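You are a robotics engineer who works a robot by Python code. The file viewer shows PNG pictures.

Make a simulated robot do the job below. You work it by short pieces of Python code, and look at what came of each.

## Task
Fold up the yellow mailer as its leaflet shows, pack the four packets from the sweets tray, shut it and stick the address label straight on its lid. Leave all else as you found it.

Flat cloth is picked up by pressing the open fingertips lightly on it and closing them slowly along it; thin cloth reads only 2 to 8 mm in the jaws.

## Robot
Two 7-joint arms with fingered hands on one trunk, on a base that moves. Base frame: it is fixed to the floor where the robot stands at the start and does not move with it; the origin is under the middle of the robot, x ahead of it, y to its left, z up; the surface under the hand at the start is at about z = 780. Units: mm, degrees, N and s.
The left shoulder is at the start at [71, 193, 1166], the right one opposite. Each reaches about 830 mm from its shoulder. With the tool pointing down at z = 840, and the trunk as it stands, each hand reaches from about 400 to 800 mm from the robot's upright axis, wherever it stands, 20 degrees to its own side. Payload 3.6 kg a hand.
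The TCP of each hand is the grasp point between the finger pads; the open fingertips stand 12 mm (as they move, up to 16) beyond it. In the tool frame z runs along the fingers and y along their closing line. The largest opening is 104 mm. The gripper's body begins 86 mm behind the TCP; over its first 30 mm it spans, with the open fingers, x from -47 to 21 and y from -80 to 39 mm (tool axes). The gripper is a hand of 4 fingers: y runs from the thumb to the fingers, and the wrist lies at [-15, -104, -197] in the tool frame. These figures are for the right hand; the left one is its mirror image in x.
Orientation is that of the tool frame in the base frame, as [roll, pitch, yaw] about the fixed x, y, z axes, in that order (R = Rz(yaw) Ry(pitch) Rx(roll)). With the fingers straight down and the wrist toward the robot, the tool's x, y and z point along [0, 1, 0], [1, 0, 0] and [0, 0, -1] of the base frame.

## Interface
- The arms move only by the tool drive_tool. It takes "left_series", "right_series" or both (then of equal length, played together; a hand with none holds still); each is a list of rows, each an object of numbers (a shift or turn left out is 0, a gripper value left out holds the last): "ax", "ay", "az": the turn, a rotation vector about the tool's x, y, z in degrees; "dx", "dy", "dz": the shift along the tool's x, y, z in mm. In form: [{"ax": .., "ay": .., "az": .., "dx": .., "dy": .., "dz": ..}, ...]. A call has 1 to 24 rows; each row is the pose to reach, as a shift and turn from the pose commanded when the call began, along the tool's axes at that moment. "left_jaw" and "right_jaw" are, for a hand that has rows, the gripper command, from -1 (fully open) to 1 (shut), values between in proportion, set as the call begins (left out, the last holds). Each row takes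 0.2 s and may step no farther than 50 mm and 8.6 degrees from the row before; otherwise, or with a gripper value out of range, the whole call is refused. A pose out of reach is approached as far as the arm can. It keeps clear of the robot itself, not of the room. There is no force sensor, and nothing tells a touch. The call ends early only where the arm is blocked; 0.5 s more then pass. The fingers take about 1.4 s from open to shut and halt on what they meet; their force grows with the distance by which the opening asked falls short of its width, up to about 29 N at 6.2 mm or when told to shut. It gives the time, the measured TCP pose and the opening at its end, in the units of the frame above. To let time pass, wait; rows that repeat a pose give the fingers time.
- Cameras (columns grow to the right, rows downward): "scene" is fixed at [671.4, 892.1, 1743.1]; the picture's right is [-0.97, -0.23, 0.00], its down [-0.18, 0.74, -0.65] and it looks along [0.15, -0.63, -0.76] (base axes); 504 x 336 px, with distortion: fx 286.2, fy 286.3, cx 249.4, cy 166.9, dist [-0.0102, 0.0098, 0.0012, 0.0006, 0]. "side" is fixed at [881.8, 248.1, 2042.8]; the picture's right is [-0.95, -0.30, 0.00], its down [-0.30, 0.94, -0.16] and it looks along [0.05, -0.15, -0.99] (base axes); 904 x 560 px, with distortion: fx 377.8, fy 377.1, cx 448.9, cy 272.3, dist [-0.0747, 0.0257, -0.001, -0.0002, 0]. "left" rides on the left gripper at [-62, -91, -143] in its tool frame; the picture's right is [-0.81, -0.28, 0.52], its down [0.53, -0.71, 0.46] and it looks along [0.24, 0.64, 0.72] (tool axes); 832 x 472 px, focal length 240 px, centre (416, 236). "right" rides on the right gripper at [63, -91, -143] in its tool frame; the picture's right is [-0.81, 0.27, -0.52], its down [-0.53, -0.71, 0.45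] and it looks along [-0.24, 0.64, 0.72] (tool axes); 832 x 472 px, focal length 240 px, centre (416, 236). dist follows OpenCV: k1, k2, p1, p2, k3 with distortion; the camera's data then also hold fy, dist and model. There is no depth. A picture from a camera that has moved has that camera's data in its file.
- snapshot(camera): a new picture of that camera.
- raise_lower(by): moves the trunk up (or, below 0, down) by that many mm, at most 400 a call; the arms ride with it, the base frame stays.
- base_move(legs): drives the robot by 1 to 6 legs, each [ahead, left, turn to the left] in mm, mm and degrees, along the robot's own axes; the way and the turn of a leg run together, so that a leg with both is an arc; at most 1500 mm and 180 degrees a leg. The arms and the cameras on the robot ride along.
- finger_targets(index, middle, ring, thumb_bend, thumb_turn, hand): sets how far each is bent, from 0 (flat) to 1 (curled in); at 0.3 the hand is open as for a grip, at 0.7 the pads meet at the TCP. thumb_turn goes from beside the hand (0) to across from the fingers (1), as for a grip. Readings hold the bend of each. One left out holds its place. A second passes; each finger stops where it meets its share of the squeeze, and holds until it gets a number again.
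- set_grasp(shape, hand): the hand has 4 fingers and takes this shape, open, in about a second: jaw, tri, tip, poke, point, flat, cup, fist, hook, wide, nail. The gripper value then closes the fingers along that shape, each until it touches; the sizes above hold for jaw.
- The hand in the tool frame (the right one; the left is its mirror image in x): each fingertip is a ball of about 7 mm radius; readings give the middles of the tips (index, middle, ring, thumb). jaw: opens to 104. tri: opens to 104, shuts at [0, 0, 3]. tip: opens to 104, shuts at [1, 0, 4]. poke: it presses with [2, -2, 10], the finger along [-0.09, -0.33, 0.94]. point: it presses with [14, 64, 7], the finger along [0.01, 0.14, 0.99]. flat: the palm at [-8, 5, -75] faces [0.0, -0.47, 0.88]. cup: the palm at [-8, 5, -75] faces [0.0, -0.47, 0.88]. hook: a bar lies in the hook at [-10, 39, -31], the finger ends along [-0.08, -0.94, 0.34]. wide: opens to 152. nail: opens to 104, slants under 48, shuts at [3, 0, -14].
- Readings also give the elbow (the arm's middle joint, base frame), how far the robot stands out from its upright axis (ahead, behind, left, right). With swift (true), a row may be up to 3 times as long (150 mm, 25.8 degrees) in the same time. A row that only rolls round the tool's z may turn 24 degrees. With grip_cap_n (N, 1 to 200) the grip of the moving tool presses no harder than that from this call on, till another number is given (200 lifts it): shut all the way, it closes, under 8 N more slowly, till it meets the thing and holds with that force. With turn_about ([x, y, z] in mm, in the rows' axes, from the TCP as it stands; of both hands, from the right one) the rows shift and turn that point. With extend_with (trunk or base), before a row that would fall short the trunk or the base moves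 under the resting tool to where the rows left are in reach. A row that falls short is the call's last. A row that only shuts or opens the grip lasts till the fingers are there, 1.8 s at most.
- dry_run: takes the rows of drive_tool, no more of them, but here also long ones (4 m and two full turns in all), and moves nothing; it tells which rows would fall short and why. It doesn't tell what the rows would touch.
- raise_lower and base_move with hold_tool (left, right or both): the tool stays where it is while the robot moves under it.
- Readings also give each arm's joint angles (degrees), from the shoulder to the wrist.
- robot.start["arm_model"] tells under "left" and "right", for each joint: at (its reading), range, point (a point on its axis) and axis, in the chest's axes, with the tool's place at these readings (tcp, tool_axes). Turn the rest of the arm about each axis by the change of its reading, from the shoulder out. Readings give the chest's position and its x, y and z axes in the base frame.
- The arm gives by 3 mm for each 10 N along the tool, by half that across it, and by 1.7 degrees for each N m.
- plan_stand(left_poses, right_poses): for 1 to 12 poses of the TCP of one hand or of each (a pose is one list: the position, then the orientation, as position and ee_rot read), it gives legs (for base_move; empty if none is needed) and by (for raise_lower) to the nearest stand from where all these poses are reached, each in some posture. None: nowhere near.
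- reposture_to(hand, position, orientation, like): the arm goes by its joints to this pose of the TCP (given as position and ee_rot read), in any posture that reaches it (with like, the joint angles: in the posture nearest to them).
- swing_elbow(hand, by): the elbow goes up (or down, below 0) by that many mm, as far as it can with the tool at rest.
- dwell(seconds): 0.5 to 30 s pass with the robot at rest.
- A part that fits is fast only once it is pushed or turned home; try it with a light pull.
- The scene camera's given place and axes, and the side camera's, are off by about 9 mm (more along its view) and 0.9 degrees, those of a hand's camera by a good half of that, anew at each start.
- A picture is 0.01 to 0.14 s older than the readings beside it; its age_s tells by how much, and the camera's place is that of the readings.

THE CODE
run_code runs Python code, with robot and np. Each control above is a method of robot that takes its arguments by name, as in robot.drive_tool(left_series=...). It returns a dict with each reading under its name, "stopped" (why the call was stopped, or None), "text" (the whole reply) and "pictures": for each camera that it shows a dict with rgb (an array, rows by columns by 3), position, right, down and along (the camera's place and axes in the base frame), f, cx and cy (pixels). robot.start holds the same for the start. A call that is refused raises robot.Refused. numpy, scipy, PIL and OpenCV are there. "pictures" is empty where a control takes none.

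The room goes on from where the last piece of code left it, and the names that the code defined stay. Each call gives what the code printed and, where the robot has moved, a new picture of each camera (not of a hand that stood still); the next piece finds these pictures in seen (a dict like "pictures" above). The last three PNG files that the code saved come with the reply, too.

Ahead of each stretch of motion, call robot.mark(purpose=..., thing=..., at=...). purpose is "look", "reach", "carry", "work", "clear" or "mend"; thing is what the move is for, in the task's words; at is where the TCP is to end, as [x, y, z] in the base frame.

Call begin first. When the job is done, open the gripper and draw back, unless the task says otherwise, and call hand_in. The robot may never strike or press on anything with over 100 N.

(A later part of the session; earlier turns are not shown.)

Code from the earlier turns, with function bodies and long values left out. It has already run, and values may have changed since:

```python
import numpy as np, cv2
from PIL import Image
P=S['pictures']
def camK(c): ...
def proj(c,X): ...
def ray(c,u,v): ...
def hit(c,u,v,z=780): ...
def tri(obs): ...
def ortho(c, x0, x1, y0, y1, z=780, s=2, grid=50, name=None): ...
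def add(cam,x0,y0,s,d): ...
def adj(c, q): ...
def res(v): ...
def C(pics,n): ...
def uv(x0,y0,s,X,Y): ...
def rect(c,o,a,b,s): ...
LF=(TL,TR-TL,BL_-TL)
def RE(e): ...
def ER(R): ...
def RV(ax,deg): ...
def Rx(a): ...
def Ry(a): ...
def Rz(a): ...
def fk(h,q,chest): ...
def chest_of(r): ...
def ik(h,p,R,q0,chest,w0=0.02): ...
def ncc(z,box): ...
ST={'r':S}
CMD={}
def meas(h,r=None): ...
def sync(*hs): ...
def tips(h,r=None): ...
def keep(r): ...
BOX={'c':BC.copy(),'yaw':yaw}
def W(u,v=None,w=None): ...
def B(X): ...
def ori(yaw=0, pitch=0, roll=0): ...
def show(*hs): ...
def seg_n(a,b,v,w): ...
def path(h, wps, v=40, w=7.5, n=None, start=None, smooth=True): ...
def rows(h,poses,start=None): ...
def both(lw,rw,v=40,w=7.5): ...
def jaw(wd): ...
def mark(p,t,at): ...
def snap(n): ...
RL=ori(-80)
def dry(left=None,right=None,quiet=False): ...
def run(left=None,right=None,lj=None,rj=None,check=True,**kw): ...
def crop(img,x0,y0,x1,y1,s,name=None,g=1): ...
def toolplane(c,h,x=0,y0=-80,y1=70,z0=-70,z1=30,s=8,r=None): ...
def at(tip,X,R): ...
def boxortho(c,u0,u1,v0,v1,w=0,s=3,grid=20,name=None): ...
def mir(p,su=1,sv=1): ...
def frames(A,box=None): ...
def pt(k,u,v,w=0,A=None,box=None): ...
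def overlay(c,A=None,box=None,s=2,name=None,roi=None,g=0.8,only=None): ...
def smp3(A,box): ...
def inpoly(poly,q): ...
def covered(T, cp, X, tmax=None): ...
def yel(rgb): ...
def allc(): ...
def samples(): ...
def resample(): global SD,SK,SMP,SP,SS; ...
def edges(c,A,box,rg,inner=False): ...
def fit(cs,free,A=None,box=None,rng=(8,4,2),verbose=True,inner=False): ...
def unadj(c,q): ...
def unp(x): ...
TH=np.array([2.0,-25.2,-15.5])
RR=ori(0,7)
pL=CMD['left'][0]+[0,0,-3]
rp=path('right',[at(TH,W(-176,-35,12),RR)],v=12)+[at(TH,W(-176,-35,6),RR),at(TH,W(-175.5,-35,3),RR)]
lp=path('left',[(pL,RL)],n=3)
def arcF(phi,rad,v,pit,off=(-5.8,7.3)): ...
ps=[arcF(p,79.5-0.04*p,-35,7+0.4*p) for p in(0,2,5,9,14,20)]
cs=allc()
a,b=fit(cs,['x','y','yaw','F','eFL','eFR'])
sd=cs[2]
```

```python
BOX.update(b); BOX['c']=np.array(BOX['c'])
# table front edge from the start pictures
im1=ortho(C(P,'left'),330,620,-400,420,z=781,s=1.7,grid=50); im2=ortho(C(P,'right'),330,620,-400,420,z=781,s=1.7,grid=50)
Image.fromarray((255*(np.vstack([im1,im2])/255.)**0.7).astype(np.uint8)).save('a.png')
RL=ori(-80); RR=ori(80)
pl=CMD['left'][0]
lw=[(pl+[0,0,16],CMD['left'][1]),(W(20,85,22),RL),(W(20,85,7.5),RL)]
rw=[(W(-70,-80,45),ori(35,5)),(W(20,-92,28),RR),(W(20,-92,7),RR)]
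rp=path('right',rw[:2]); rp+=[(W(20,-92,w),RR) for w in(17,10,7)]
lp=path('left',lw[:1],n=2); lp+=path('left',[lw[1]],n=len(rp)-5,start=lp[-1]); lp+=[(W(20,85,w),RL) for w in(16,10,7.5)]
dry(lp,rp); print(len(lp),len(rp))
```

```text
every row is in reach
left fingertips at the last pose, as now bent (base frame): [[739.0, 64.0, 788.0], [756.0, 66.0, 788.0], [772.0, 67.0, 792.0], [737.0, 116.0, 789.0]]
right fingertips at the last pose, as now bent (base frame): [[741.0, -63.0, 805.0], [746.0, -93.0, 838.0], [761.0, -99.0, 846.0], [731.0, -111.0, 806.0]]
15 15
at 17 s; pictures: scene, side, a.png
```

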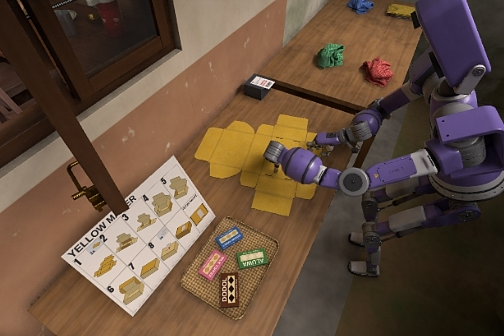

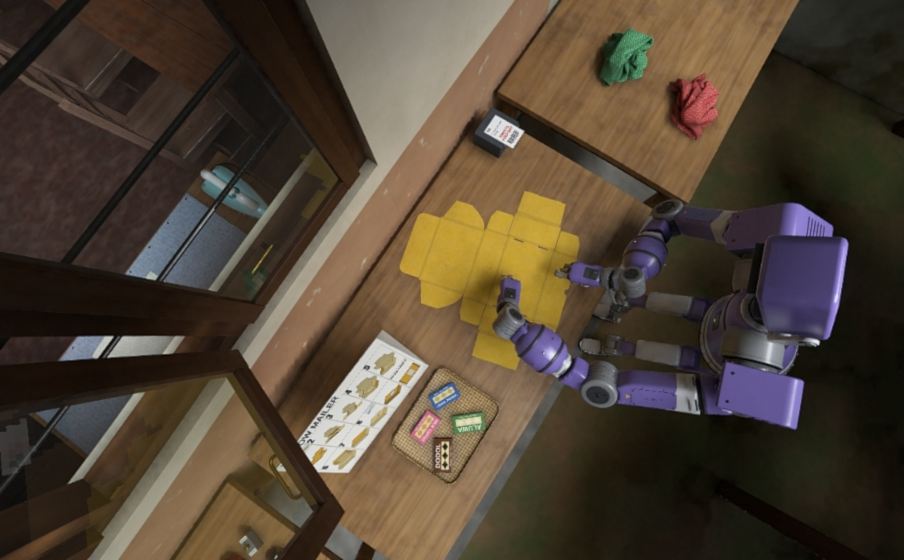

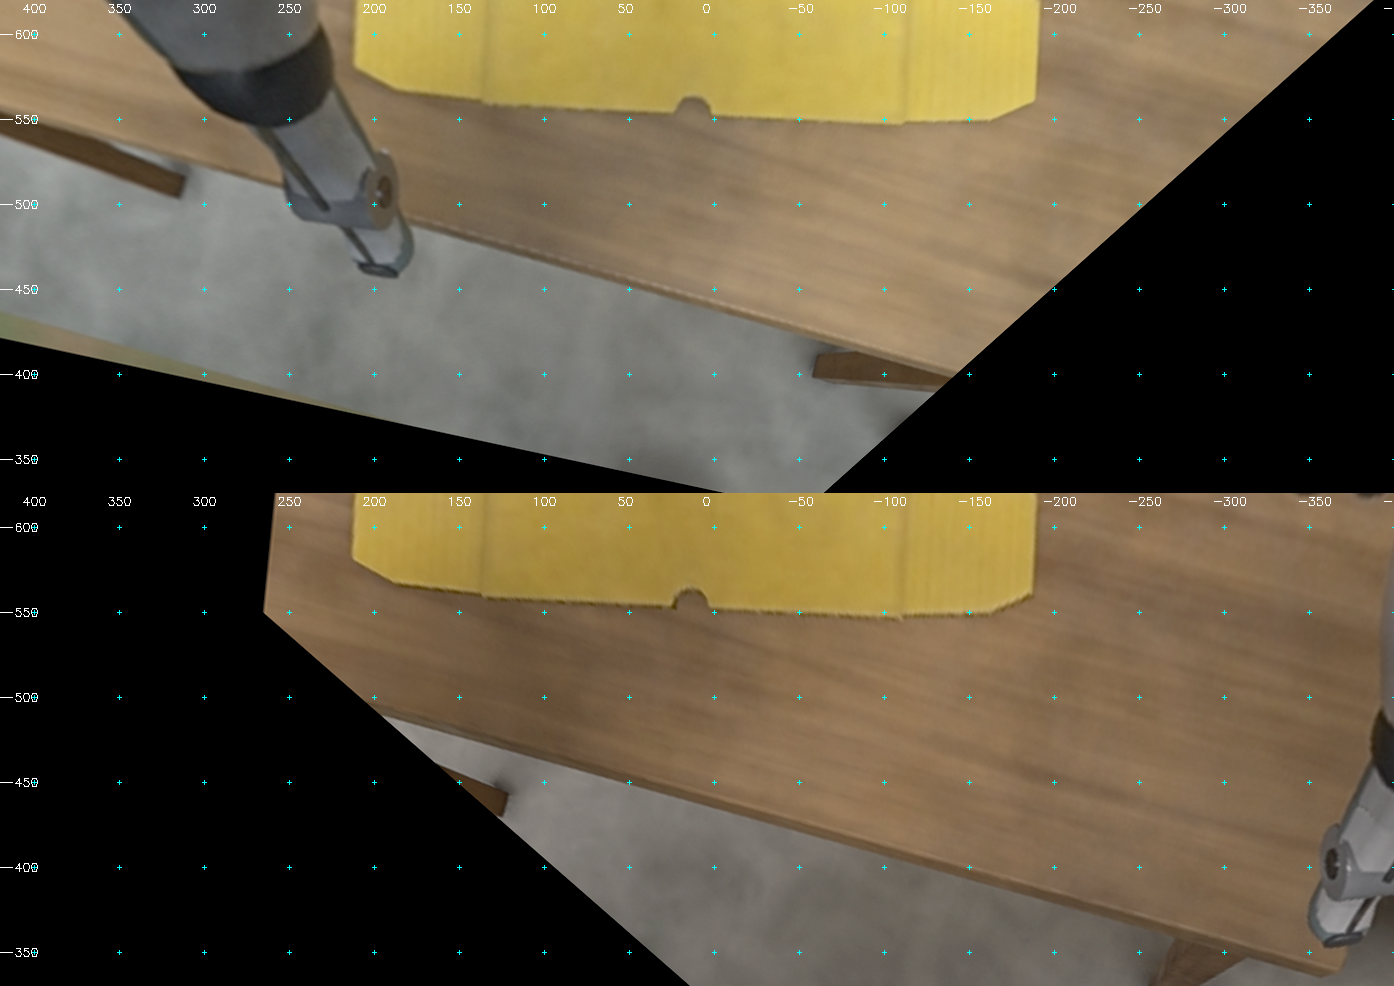

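```python
mark('reach','yellow mailer',W(20,-92,7))
r=run(lp[:-3],rp[:-3],lj=jaw(84),rj=-1); show()
tl=np.array(ST['r']['left_fingertips']); tr=np.array(ST['r']['right_fingertips'])
r=run(lp[-3:],rp[-3:]); show()
```

```text
left tcp(box) [19.2 84.3 22.3] meas-cmd [-0.8 -0.7  0.3] dang [0.1 0.2 0.1] w 83.8 q [82.9, 20.2, -45.6, 56.2, 78.9, -74.8, -63.2]
   tips(tool) [[-6.1, 49.0, 4.0], [11.5, 49.1, 4.7], [28.5, 50.2, 0.6], [-0.3, -49.9, 3.6]] bend [0.38, 0.37, 0.38, 0.38, 0.99]
   tips(box) [[21.8, 35.0, 18.2], [39.1, 38.0, 17.4], [56.1, 39.9, 21.5], [10.2, 133.4, 18.7]]
right tcp(box) [ 18.9 -90.   30.2] meas-cmd [-1.1  2.   2.2] dang [ 0.3 -0.3  0.1] w 97.0 q [87.7, 26.0, -60.2, 61.2, 89.7, -66.6, -57.5]
   tips(tool) [[-0.1, 57.3, 2.6], [-9.2, -3.9, -47.3], [-24.7, -6.9, -54.9], [0.9, -59.5, 1.8]] bend [0.31, 0.93, 0.95, 0.33, 0.97]
   tips(box) [[28.9, -33.6, 27.9], [27.1, -95.6, 77.5], [41.8, -101.3, 85.1], [7.8, -148.5, 28.0]]
left tcp(box) [20.4 83.3 10.1] meas-cmd [ 0.4 -1.7  2.6] dang [-0.4 -0.2 -0. ] w 82.6 q [82.2, 19.4, -45.4, 54.2, 78.9, -73.6, -65.2]
   tips(tool) [[-6.1, 49.0, 4.0], [11.5, 49.1, 4.7], [28.5, 50.2, 0.6], [-0.3, -49.9, 3.6]] bend [0.38, 0.38, 0.38, 0.38, 0.99]
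   tips(box) [[22.9, 33.9, 6.4], [40.2, 36.9, 5.7], [57.1, 38.8, 9.9], [11.4, 132.3, 6.1]]
right tcp(box) [ 20.1 -92.3   8.2] meas-cmd [ 0.1 -0.3  1.2] dang [ 0.1 -0.3 -0. ] w 99.2 q [86.1, 24.7, -60.0, 58.1, 89.3, -65.0, -60.2]
   tips(tool) [[0.3, 55.7, 2.9], [-9.2, -3.9, -47.3], [-24.7, -6.9, -54.9], [0.7, -60.0, 1.7]] bend [0.31, 0.93, 0.95, 0.26, 0.97]
   tips(box) [[29.5, -37.4, 5.4], [28.2, -97.8, 55.5], [42.9, -103.5, 63.2], [9.0, -151.2, 6.2]]
at 21 s; pictures: scene, right, left, side
```

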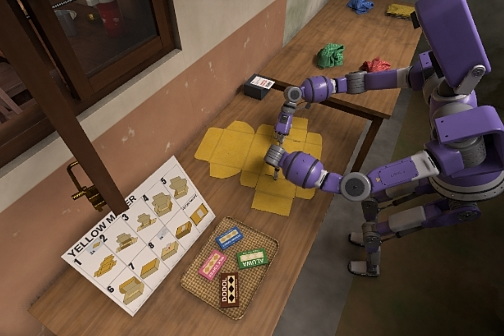

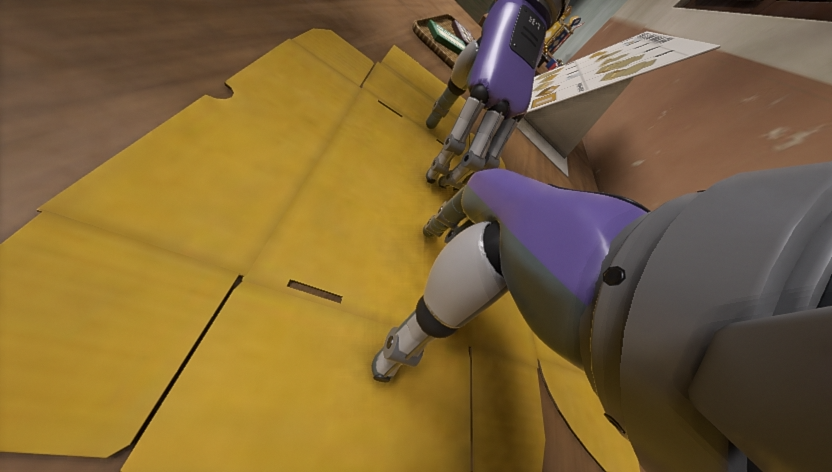

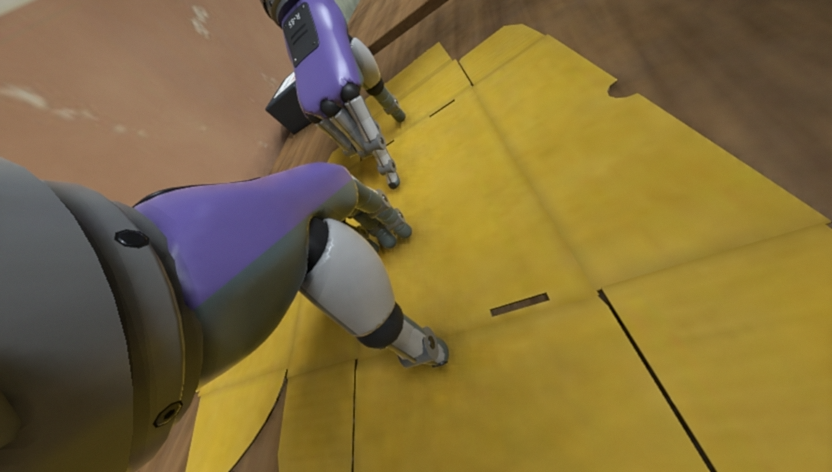

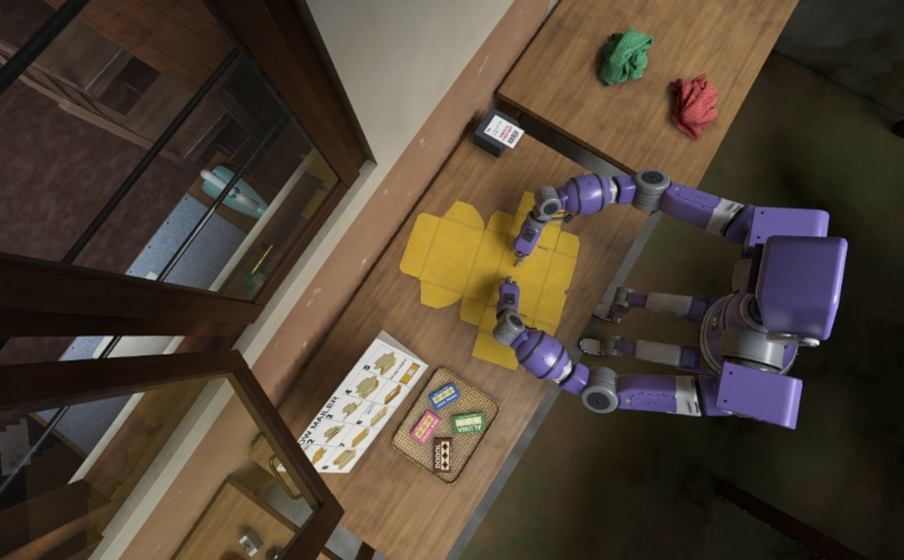

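```python
def dragpaths(c1,yaw1,n,dz=-0.7):
    c0,y0=np.array(BOX['c']),BOX['yaw']; st=np.ones(n); st[0]=st[-1]=0.4; s=np.cumsum(st)/st.sum(); out={}
    for h in('left','right'):
        p,R=CMD[h]; out[h]=[(c0+(np.array([*c1,c0[2]])-c0)*t+Rz((yaw1-y0)*t)@(p-c0)+[0,0,dz],Rz((yaw1-y0)*t)@R) for t in s]
    return out['left'],out['right']
lp,rp=dragpaths((511,50),-15.3,13)
mark('work','yellow mailer',rp[-1][0])
r=run(lp,rp)
BOX.update(c=np.array([511,50,783.5]),yaw=-15.3); show()
cs=allc(); a,b=fit(cs,['x','y','yaw'],rng=(16,8,4,2)); a,b=fit(cs,['x','y','yaw','F','eFL','eFR'],box=b)
overlay(cs[2],a,b,s=3,roi=(400,170,700,420),name='a.png');
```

```text
left tcp(box) [21.9 84.6 10.5] meas-cmd [ 1.9 -0.4  3.7] dang [-0.7 -0.1  0.1] w 83.4 q [59.0, 45.7, -43.5, 105.1, 84.3, -74.1, -57.2]
   tips(tool) [[-6.1, 49.0, 4.0], [11.5, 49.1, 4.7], [28.5, 50.2, 0.6], [-0.3, -49.9, 3.6]] bend [0.38, 0.37, 0.38, 0.38, 0.98]
   tips(box) [[24.5, 35.2, 7.1], [41.8, 38.2, 6.4], [58.7, 40.1, 10.6], [12.8, 133.6, 6.3]]
right tcp(box) [ 20.5 -93.4   7.5] meas-cmd [ 0.5 -1.4  1.2] dang [ 0.  -0.2  0. ] w 98.8 q [63.1, 48.1, -65.2, 126.3, 47.8, -57.1, 4.8]
   tips(tool) [[0.5, 59.8, 1.7], [-9.2, -3.9, -47.3], [-24.7, -6.9, -54.9], [-0.1, -59.3, 2.6]] bend [0.3, 0.93, 0.95, 0.34, 0.97]
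   tips(box) [[30.4, -34.4, 5.9], [28.7, -98.9, 54.8], [43.4, -104.6, 62.5], [10.3, -151.8, 4.8]]
n [4, 4, 20, 26] med 0.43 c [516.1  50.9 783.5] yaw -22.74 x=5.1(1.6) y=0.9(2.1) yaw=-7.4(0.4)
n [6, 2, 21, 24] med 0.38 c [519.4  53.8 783.5] yaw -23.21 x=3.3(1.0) y=2.8(0.7) yaw=-0.5(0.3) F=0.0(33.3) eFL=0.0(33.3) eFR=0.0(33.3)
at 24 s; pictures: scene, right, left, side, a.png
```

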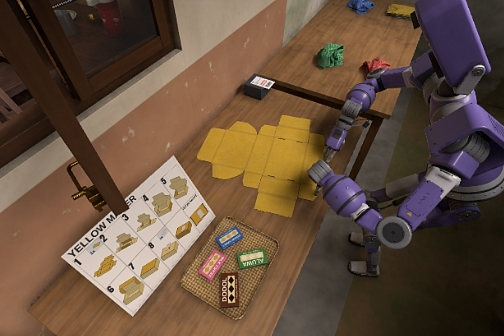

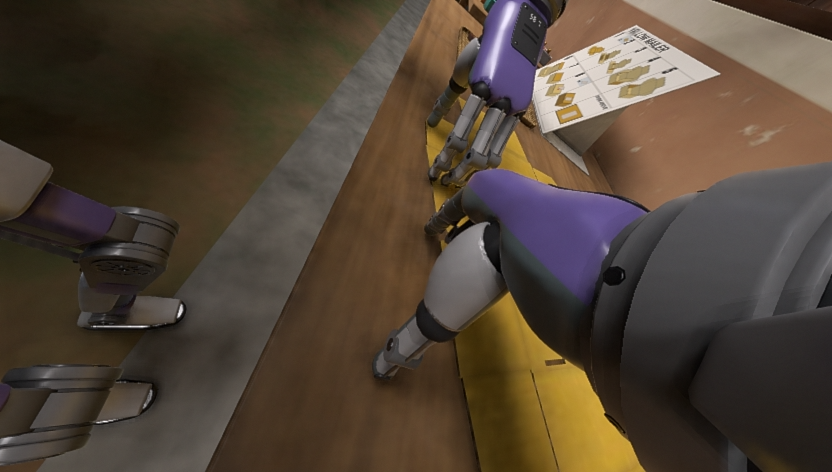

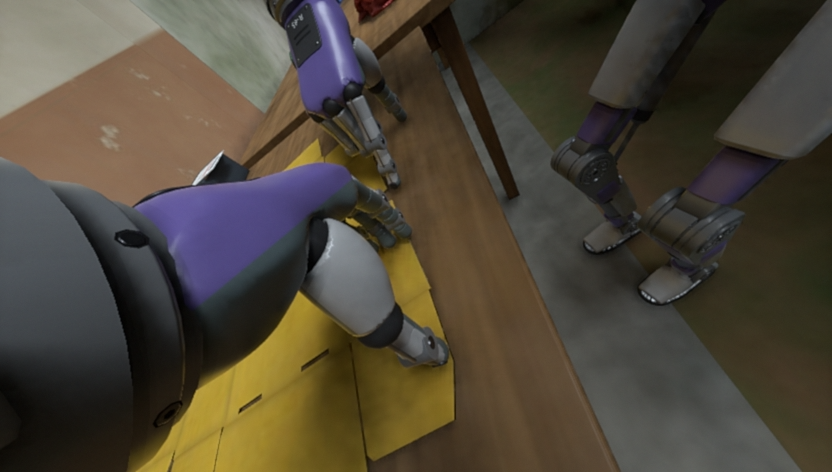

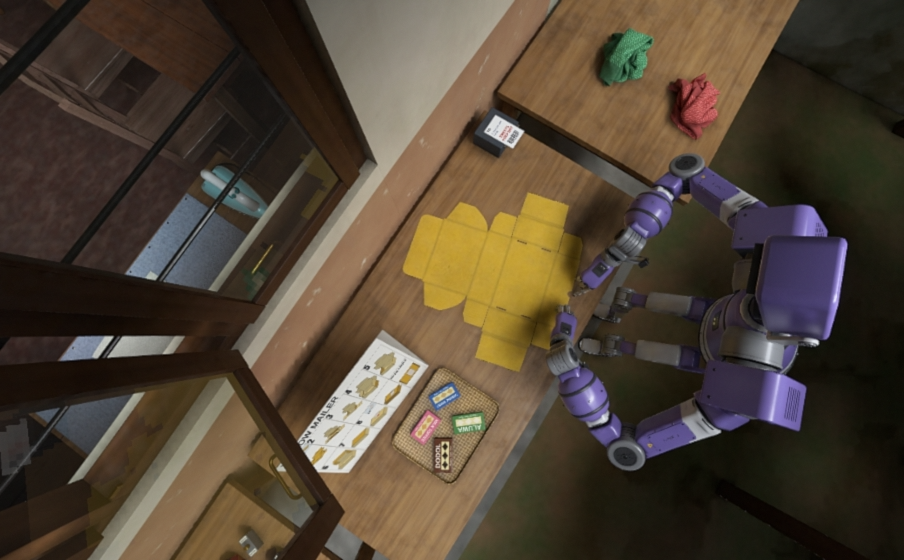

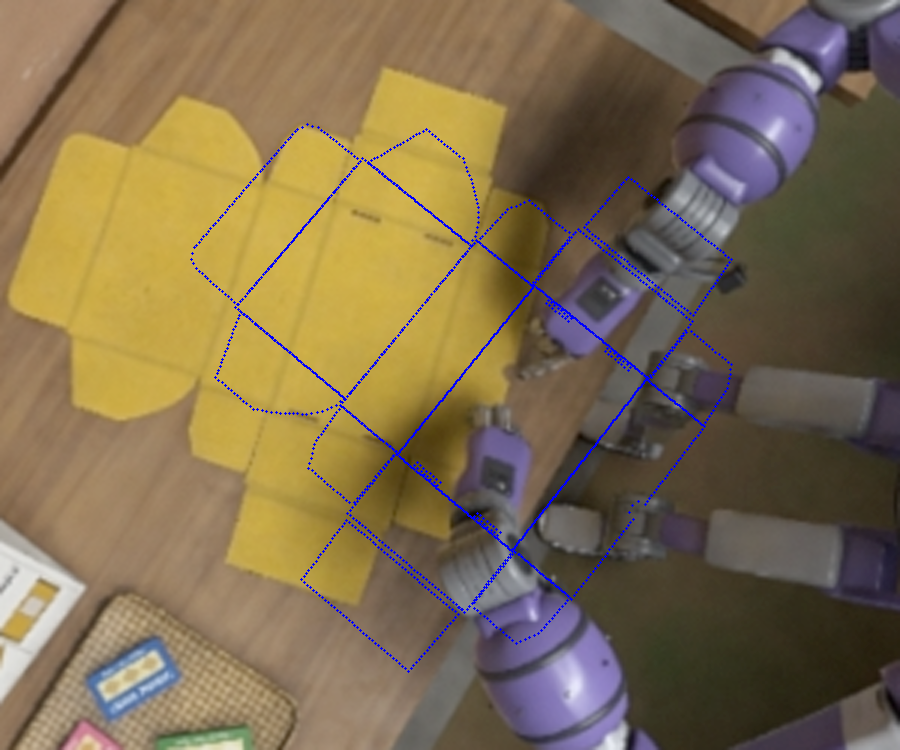

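```python
BOX.update(c=np.array([714,8,783.5]),yaw=-3)
a,b=fit(cs[2:],['x','y','yaw'],rng=(12,8,4,2)); a,b=fit(cs,['x','y','yaw'],box=b); BOX.update(b); show()
RL=ori(0,-12); RR=ori(0,-12)
TL_=np.array([11.4,58.7,4.0]); TR_=np.array([0.3,58,2.7])
def up(h,d): return (CMD[h][0]+[0,0,d],CMD[h][1])
lw=[up('left',22),at(TL_,W(30,200,45),ori(-30,-5)),at(TL_,W(98,252,20),RL)]
rw=[up('right',22),at(TR_,W(30,-200,45),ori(30,-5)),at(TR_,W(98,-255,20),RR)]
lp,rp=both(lw,rw); dry(lp,rp); print(len(lp))
```

```text
n [286, 255] med 0.25 c [708.    7.5 783.5] yaw -1.25 x=-6.0(0.3) y=-0.5(0.4) yaw=1.7(0.1)
n [78, 36, 283, 254] med 0.25 c [708.4   6.7 783.5] yaw -1.22 x=0.4(0.2) y=-0.7(0.1) yaw=0.0(0.0)
left tcp(box) [-156.5  115.8   10.5] meas-cmd [ 1.7 -0.9  3.7] dang [-0.7 -0.1  0.1] w 83.4 q [59.0, 45.7, -43.5, 105.1, 84.3, -74.1, -57.2]
   tips(tool) [[-6.1, 49.0, 4.0], [11.5, 49.1, 4.7], [28.5, 50.2, 0.6], [-0.3, -49.9, 3.6]] bend [0.38, 0.37, 0.38, 0.38, 0.98]
   tips(box) [[-165.9, 67.3, 7.1], [-148.4, 65.9, 6.4], [-131.5, 63.7, 10.6], [-153.3, 165.5, 6.3]]
right tcp(box) [-201.1  -56.5    7.5] meas-cmd [ 0.1 -1.5  1.2] dang [ 0.  -0.2  0. ] w 98.8 q [63.1, 48.1, -65.2, 126.3, 47.8, -57.1, 4.8]
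   tips(tool) [[0.5, 59.8, 1.7], [-9.2, -3.9, -47.3], [-24.7, -6.9, -54.9], [-0.1, -59.3, 2.6]] bend [0.3, 0.93, 0.95, 0.34, 0.97]
   tips(box) [[-177.2, -1.7, 5.9], [-194.5, -63.8, 54.8], [-181.6, -72.9, 62.5], [-225.2, -110.7, 4.8]]
every row is in reach
left fingertips at the last pose, as now bent (base frame): [[802.0, 239.0, 806.0], [802.0, 256.0, 806.0], [804.0, 273.0, 809.0], [705.0, 247.0, 828.0]]
right fingertips at the last pose, as now bent (base frame): [[802.0, -250.0, 805.0], [750.0, -258.0, 865.0], [748.0, -274.0, 874.0], [686.0, -248.0, 829.0]]
15
at 24 s; pictures: scene, side
```

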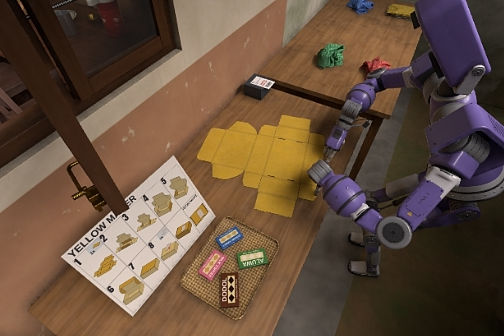

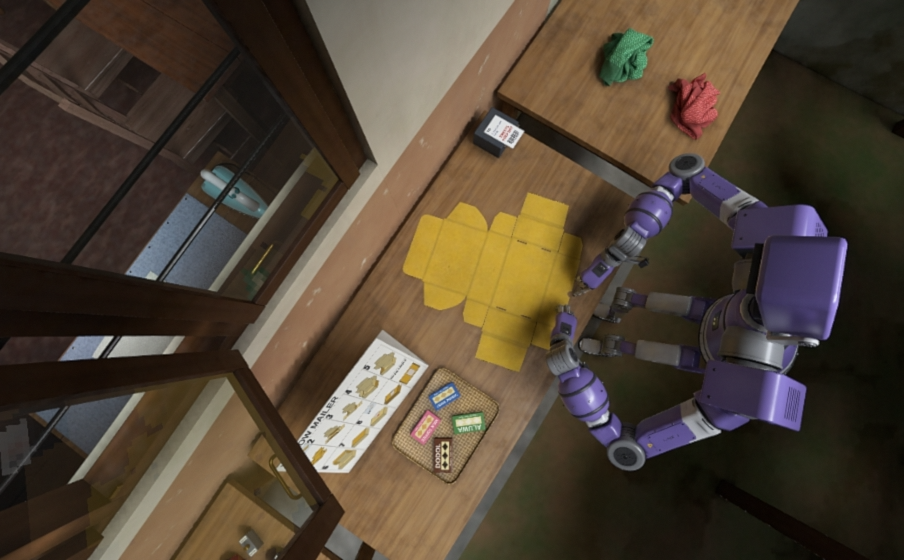

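```python
mark('mend','yellow mailer',rw[-1][0])
lp+=[at(TL_,W(95,252,9),RL),at(TL_,W(92,252,3.5),RL)]; rp+=[at(TR_,W(95,-255,9),RR),at(TR_,W(92,-255,3),RR)]
r=run(lp,rp,lj=-1); show()
lp=[at(TL_,W(u,252,3.5),RL) for u in(88,80,70,58,50)]; rp=[at(TR_,W(u,-255,3),RR) for u in(88,80,70,58,50)]
mark('work','yellow mailer',rp[-1][0])
r=run(lp,rp); show()
cs=allc(); b=dict(BOX); b['c']=W(-32,0,0); a,b=fit(cs[2:],['x','y','yaw'],box=b,rng=(12,8,4,2)); a,b=fit(cs,['x','y','yaw'],box=b)
```

```text
left tcp(box) [ 36.2 239.   20.2] meas-cmd [ 0.8 -1.6  0.6] dang [-0.2 -0.2 -0.1] w 103.6 q [73.6, 34.4, -40.0, 76.6, 41.1, -75.1, 22.1]
   tips(tool) [[-6.3, 58.5, 2.9], [11.3, 58.8, 4.2], [28.1, 59.3, 1.9], [0.1, -58.6, 1.6]] bend [0.3, 0.3, 0.3, 0.33, 0.97]
   tips(box) [[92.8, 232.5, 5.4], [92.9, 250.1, 4.0], [93.9, 266.9, 6.1], [-21.5, 239.2, 30.6]]
right tcp(box) [  35.4 -254.3   18.3] meas-cmd [-0.4  1.   0.6] dang [-0.  -0.1  0.1] w 98.8 q [79.7, 41.4, -55.2, 79.6, 48.1, -69.8, 32.5]
   tips(tool) [[0.5, 59.8, 1.7], [-9.2, -3.9, -47.3], [-24.7, -6.9, -54.9], [-0.1, -59.3, 2.6]] bend [0.3, 0.93, 0.95, 0.34, 0.97]
   tips(box) [[93.6, -253.7, 4.3], [41.4, -263.5, 65.4], [40.1, -279.0, 73.4], [-23.1, -254.6, 28.0]]
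left tcp(box) [ -7.1 240.2  20.6] meas-cmd [-0.5 -0.4  1. ] dang [-0.  -0.4 -0.1] w 104.2 q [66.8, 40.2, -38.2, 89.9, 41.0, -77.5, 27.5]
   tips(tool) [[-6.3, 58.5, 2.9], [11.6, 60.0, 4.2], [28.1, 59.3, 1.9], [0.1, -58.6, 1.6]] bend [0.3, 0.3, 0.3, 0.3, 0.97]
   tips(box) [[49.6, 233.8, 6.0], [50.9, 251.7, 4.4], [50.7, 268.2, 6.8], [-64.8, 240.3, 30.8]]
right tcp(box) [  -7.2 -255.5   17.9] meas-cmd [-1.  -0.2  0.2] dang [-0.1 -0.3  0.2] w 98.8 q [74.4, 47.7, -54.2, 92.6, 46.6, -71.5, 38.8]
   tips(tool) [[0.5, 59.8, 1.7], [-9.2, -3.9, -47.3], [-24.7, -6.9, -54.9], [-0.1, -59.3, 2.6]] bend [0.3, 0.93, 0.95, 0.34, 0.97]
   tips(box) [[51.1, -254.8, 4.1], [-1.3, -264.5, 65.0], [-2.7, -280.0, 73.1], [-65.7, -255.8, 27.4]]
n [236, 224] med 0.24 c [679.6   9.7 783.5] yaw -1.43 x=3.2(0.3) y=2.2(0.5) yaw=-0.2(0.1)
n [76, 76, 242, 225] med 0.25 c [679.7   8.9 783.5] yaw -1.42 x=0.0(0.2) y=-0.7(0.1) yaw=0.0(0.0)
at 30 s; pictures: scene, right, left, side
```

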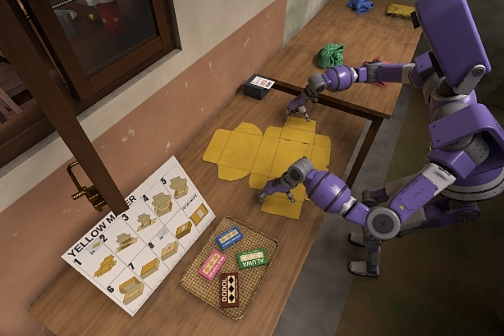

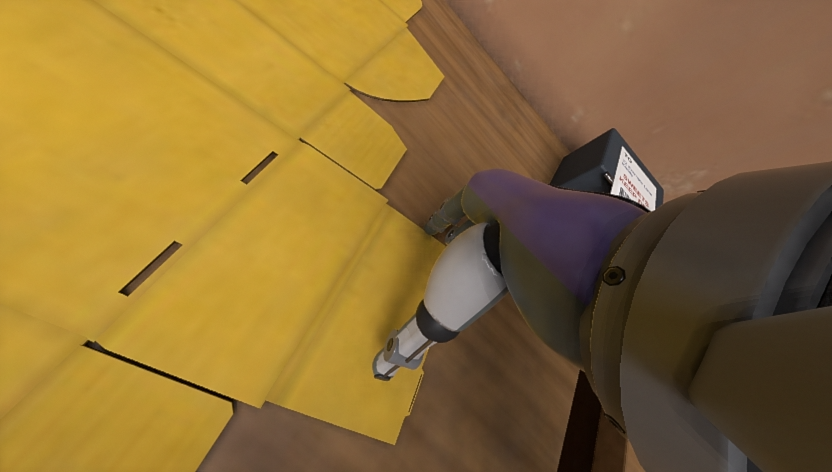

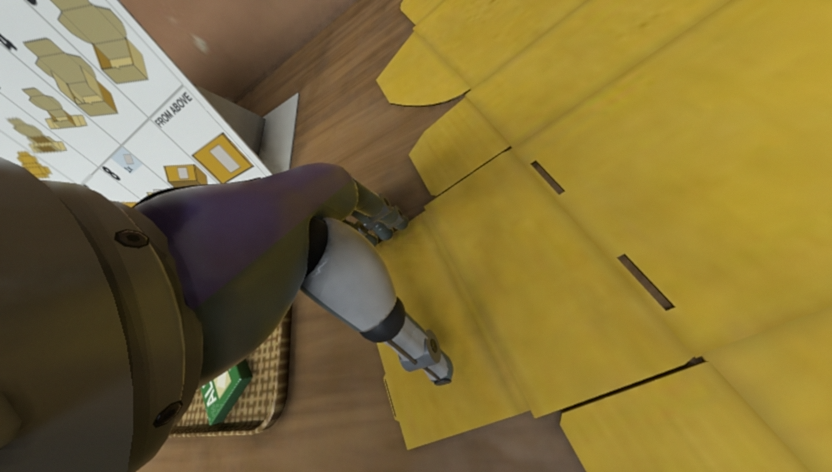

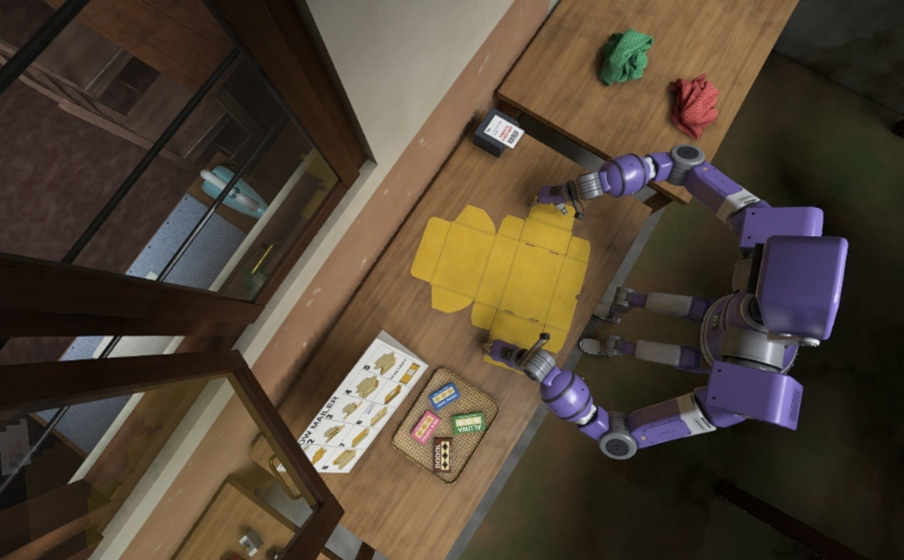

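```python
BOX.update(b)
LFpic=cs[0]
Image.fromarray(rect(cs[0],LF[0]+0.35*LF[1],0.7*LF[1],LF[2]*1.03,4)).save('a.png')
lp,rp=dragpaths((506,35),-15.3,12,dz=-0.3); dry(lp,rp)
```

```text
every row is in reach
left fingertips at the last pose, as now bent (base frame): [[643.0, 239.0, 789.0], [648.0, 256.0, 787.0], [652.0, 272.0, 790.0], [533.0, 275.0, 814.0]]
right fingertips at the last pose, as now bent (base frame): [[516.0, -233.0, 786.0], [464.0, -229.0, 847.0], [458.0, -244.0, 856.0], [404.0, -203.0, 811.0]]
at 30 s; pictures: scene, side, a.png
```

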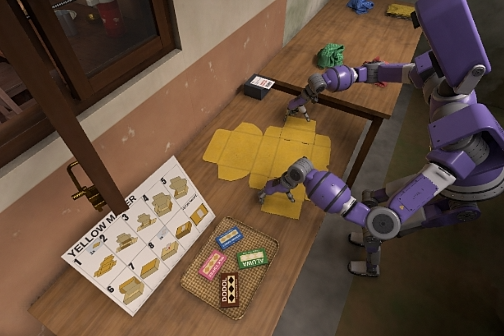

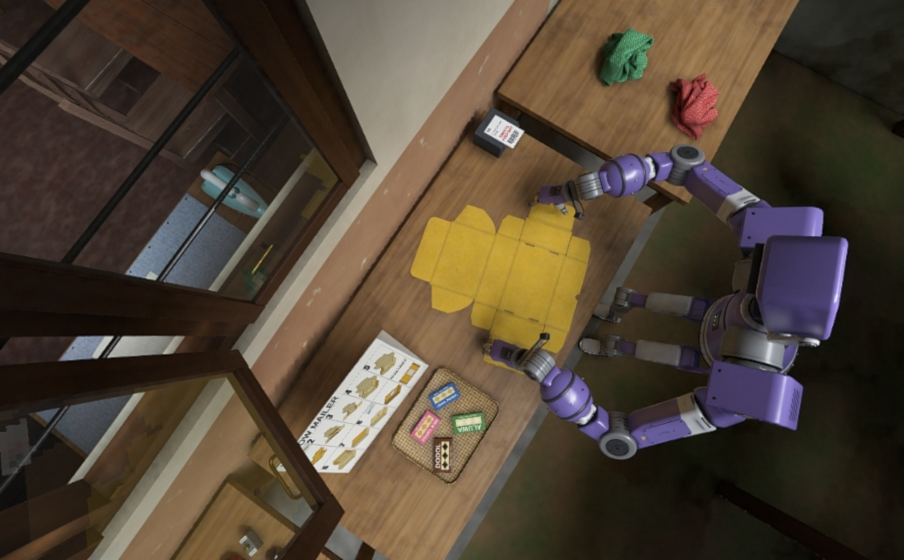

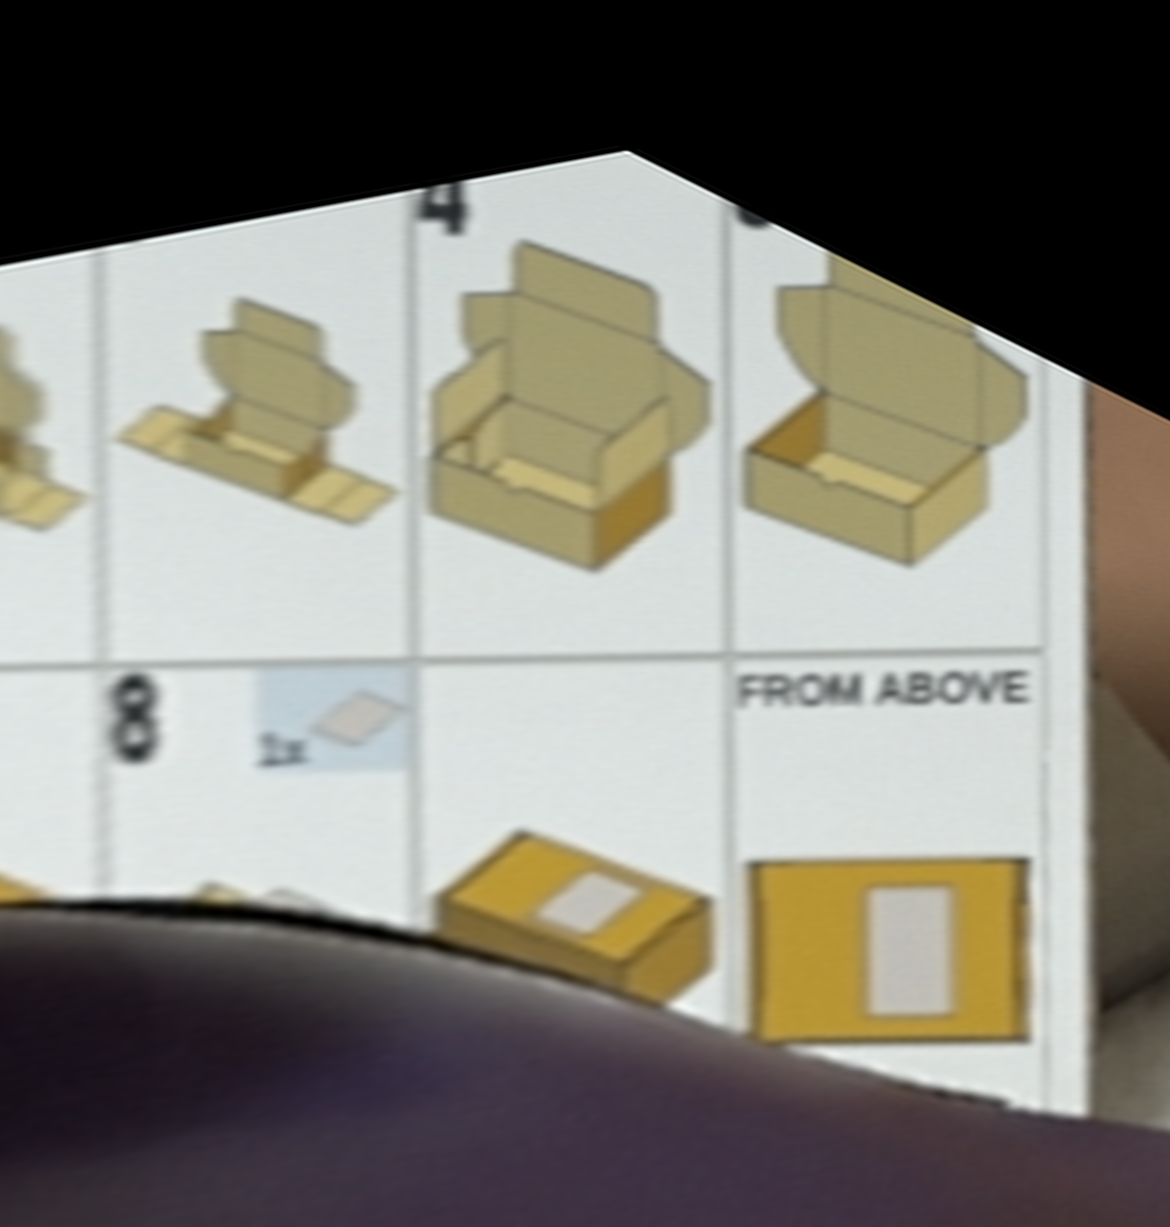

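```python
mark('work','yellow mailer',rp[-1][0])
r=run(lp,rp)
b=dict(c=np.array([506,35,783.5]),yaw=-15.3)
cs=allc(); a,b=fit(cs[2:],['x','y','yaw'],box=b,rng=(16,8,4,2)); a,b=fit(cs,['x','y','yaw','F','eFL','eFR','oL','oR'],box=b)
BOX.update(b); show()
overlay(cs[2],a,b,s=3,roi=(420,170,720,420),name='a.png');
```

```text
n [30, 36] med 0.25 c [523.6  53.  783.5] yaw -20.3 x=17.6(1.0) y=18.0(2.0) yaw=-5.0(0.4)
n [8, 5, 33, 47] med 0.26 c [523.2  52.2 783.5] yaw -20.1 x=-0.4(0.7) y=-0.9(1.3) yaw=0.2(0.3) F=-23.0(2.1) eFL=0.0(33.3) eFR=-0.0(33.3) oL=11.5(4.0) oR=-13.4(1.0)
left tcp(box) [ -8.7 217.2  22.2] meas-cmd [ 0.4 -0.8  2.9] dang [-0.1 -0.5  0.2] w 104.3 q [49.7, 59.4, -34.6, 115.4, 49.5, -70.4, 25.9]
   tips(tool) [[-6.3, 58.5, 2.9], [11.5, 60.3, 3.4], [28.1, 59.3, 1.9], [0.1, -58.6, 1.6]] bend [0.3, 0.3, 0.3, 0.3, 0.97]
   tips(box) [[48.4, 216.0, 7.7], [48.5, 233.9, 6.8], [46.3, 250.4, 8.5], [-66.2, 212.0, 32.3]]
right tcp(box) [  34.4 -276.4   18.6] meas-cmd [-0.2 -0.4  1.2] dang [-0.2 -0.7 -0.2] w 98.8 q [49.7, 69.5, -57.5, 143.8, 25.5, -84.6, 86.0]
   tips(tool) [[-0.4, 60.8, 1.3], [-9.2, -3.9, -47.3], [-24.7, -6.9, -54.9], [-0.1, -59.3, 2.6]] bend [0.28, 0.93, 0.95, 0.34, 0.97]
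   tips(box) [[93.6, -271.8, 5.4], [40.6, -285.1, 65.7], [40.5, -300.7, 73.8], [-24.0, -281.4, 27.7]]
at 33 s; pictures: scene, right, left, side, a.png
```

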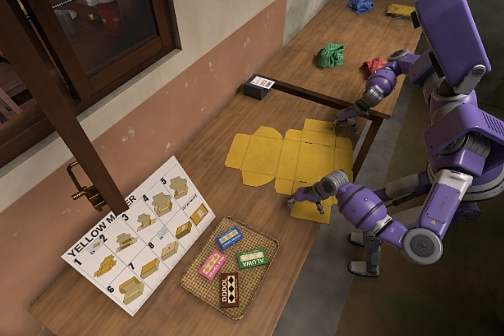

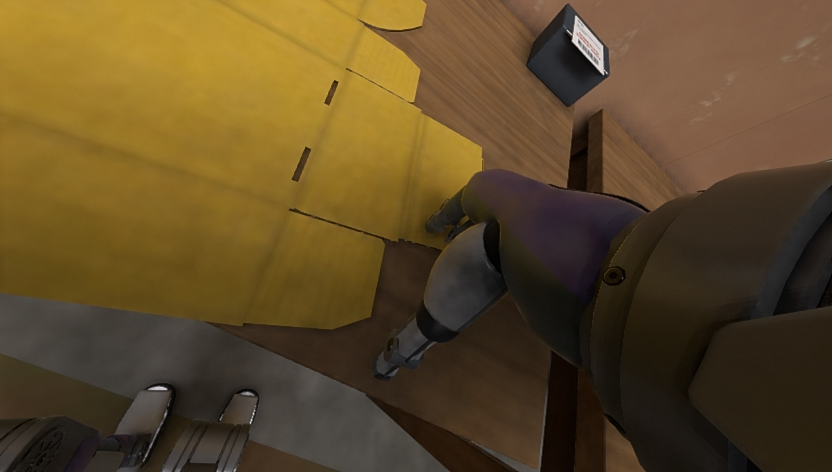

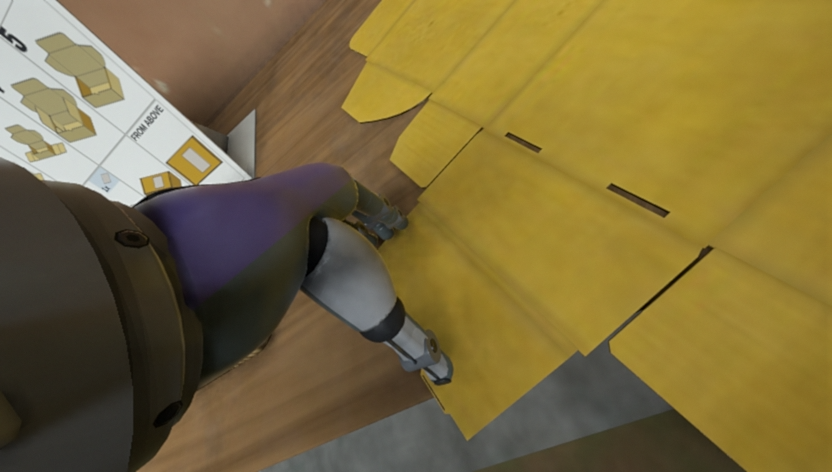

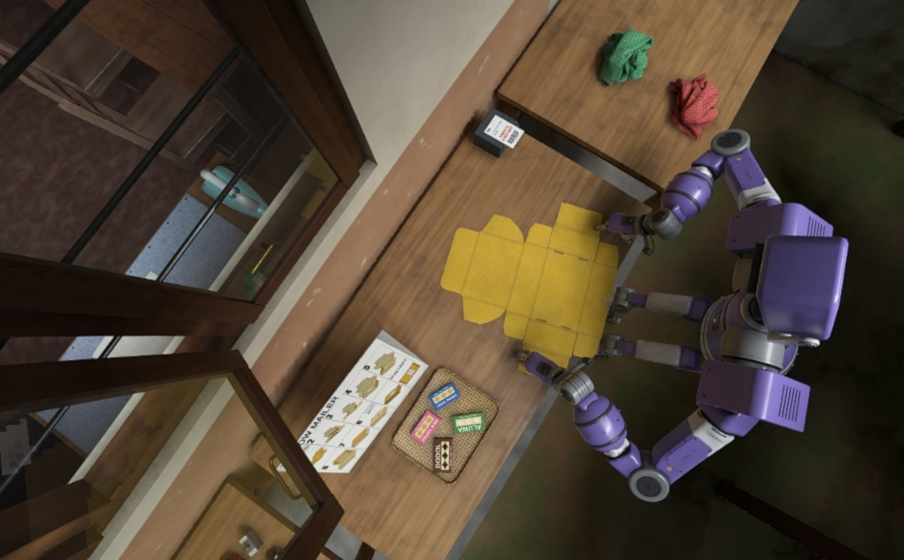

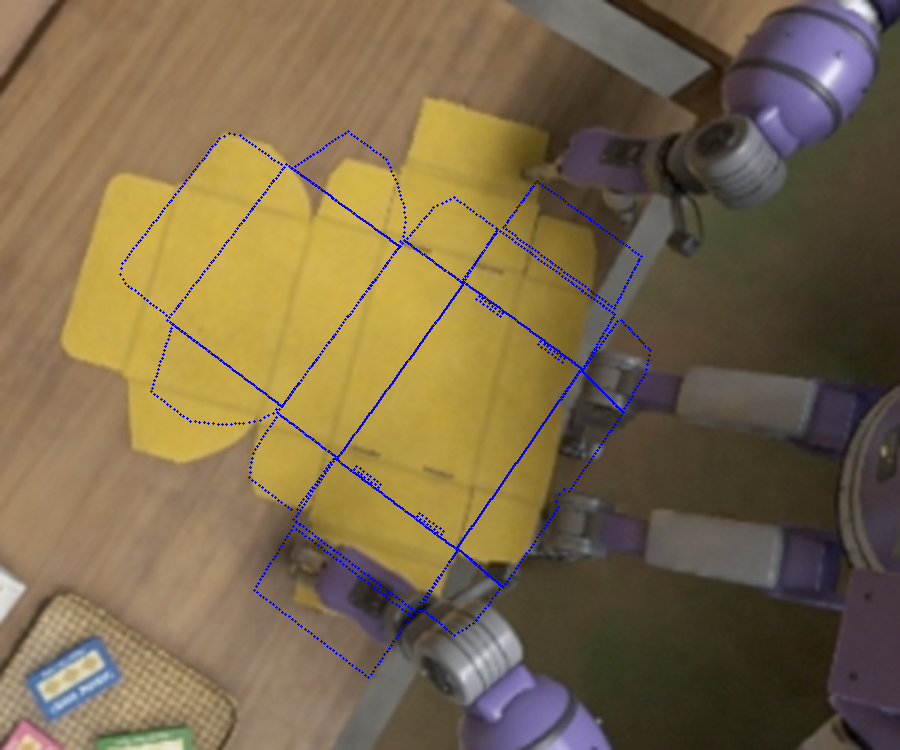

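```python
p1=hit(cs[2],*uv(420,170,3,513,250),783.5); p2=hit(cs[2],*uv(420,170,3,470,487),783.5)
d=p2-p1; y0=np.degrees(np.arctan2(-d[0],d[1])); b=dict(c=(p1+p2)/2+Rz(y0)@[81,0,0],yaw=y0); print(b)
a,b=fit(cs[2:],['x','y','yaw'],box=b,rng=(16,8,4,2)); a,b=fit(cs,['x','y','yaw','F','eFL','eFR'],box=b)
BOX.update(b); show()
overlay(cs[2],a,b,s=3,roi=(420,170,720,420),name='a.png');
def inside(X): return (X[0]-442-0.273*X[1])*np.cos(np.radians(15.3))
for u,v in[(-164,-100),(-164,-50),(-164,0),(-164,60),(-81,124),(-75,297),(-82,210)]: print((u,v),round(inside(W(u,v,0))))
```

```text
{'c': array([583.43331449,  -3.53655612, 783.5       ]), 'yaw': np.float64(4.129679997616329)}
n [222, 224] med 0.25 c [574.2   3.9 783.5] yaw 0.81 x=-9.2(0.4) y=7.4(0.5) yaw=-3.3(0.1)
n [105, 91, 215, 227] med 0.25 c [574.7   4.1 783.5] yaw 0.82 x=0.4(0.2) y=0.2(0.1) yaw=0.0(0.0) F=-0.7(1.8) eFL=0.9(2.6) eFR=-2.1(1.1)
left tcp(box) [ 18.7 254.7  22.2] meas-cmd [ 0.  -0.9  2.9] dang [-0.1 -0.5  0.2] w 104.3 q [49.7, 59.4, -34.6, 115.4, 49.5, -70.4, 25.9]
   tips(tool) [[-6.3, 58.5, 2.9], [11.5, 60.3, 3.4], [28.1, 59.3, 1.9], [0.1, -58.6, 1.6]] bend [0.3, 0.3, 0.3, 0.3, 0.97]
   tips(box) [[71.6, 233.3, 7.7], [78.0, 250.0, 6.8], [81.9, 266.1, 8.5], [-36.9, 270.5, 32.3]]
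right tcp(box) [-117.3 -221.7   18.6] meas-cmd [-0.3 -0.3  1.2] dang [-0.2 -0.7 -0.2] w 98.8 q [49.7, 69.5, -57.5, 143.8, 25.5, -84.6, 86.0]
   tips(tool) [[-0.4, 60.8, 1.3], [-9.2, -3.9, -47.3], [-24.7, -6.9, -54.9], [-0.1, -59.3, 2.6]] bend [0.28, 0.93, 0.95, 0.34, 0.97]
   tips(box) [[-60.3, -238.6, 5.4], [-114.6, -232.0, 65.7], [-120.3, -246.5, 73.8], [-173.6, -205.5, 27.7]]
(-164, -100) -3
(-164, -50) -17
(-164, 0) -31
(-164, 60) -47
(-81, 124) 15
(-75, 297) -27
(-82, 210) -10
at 33 s; pictures: a.png
```

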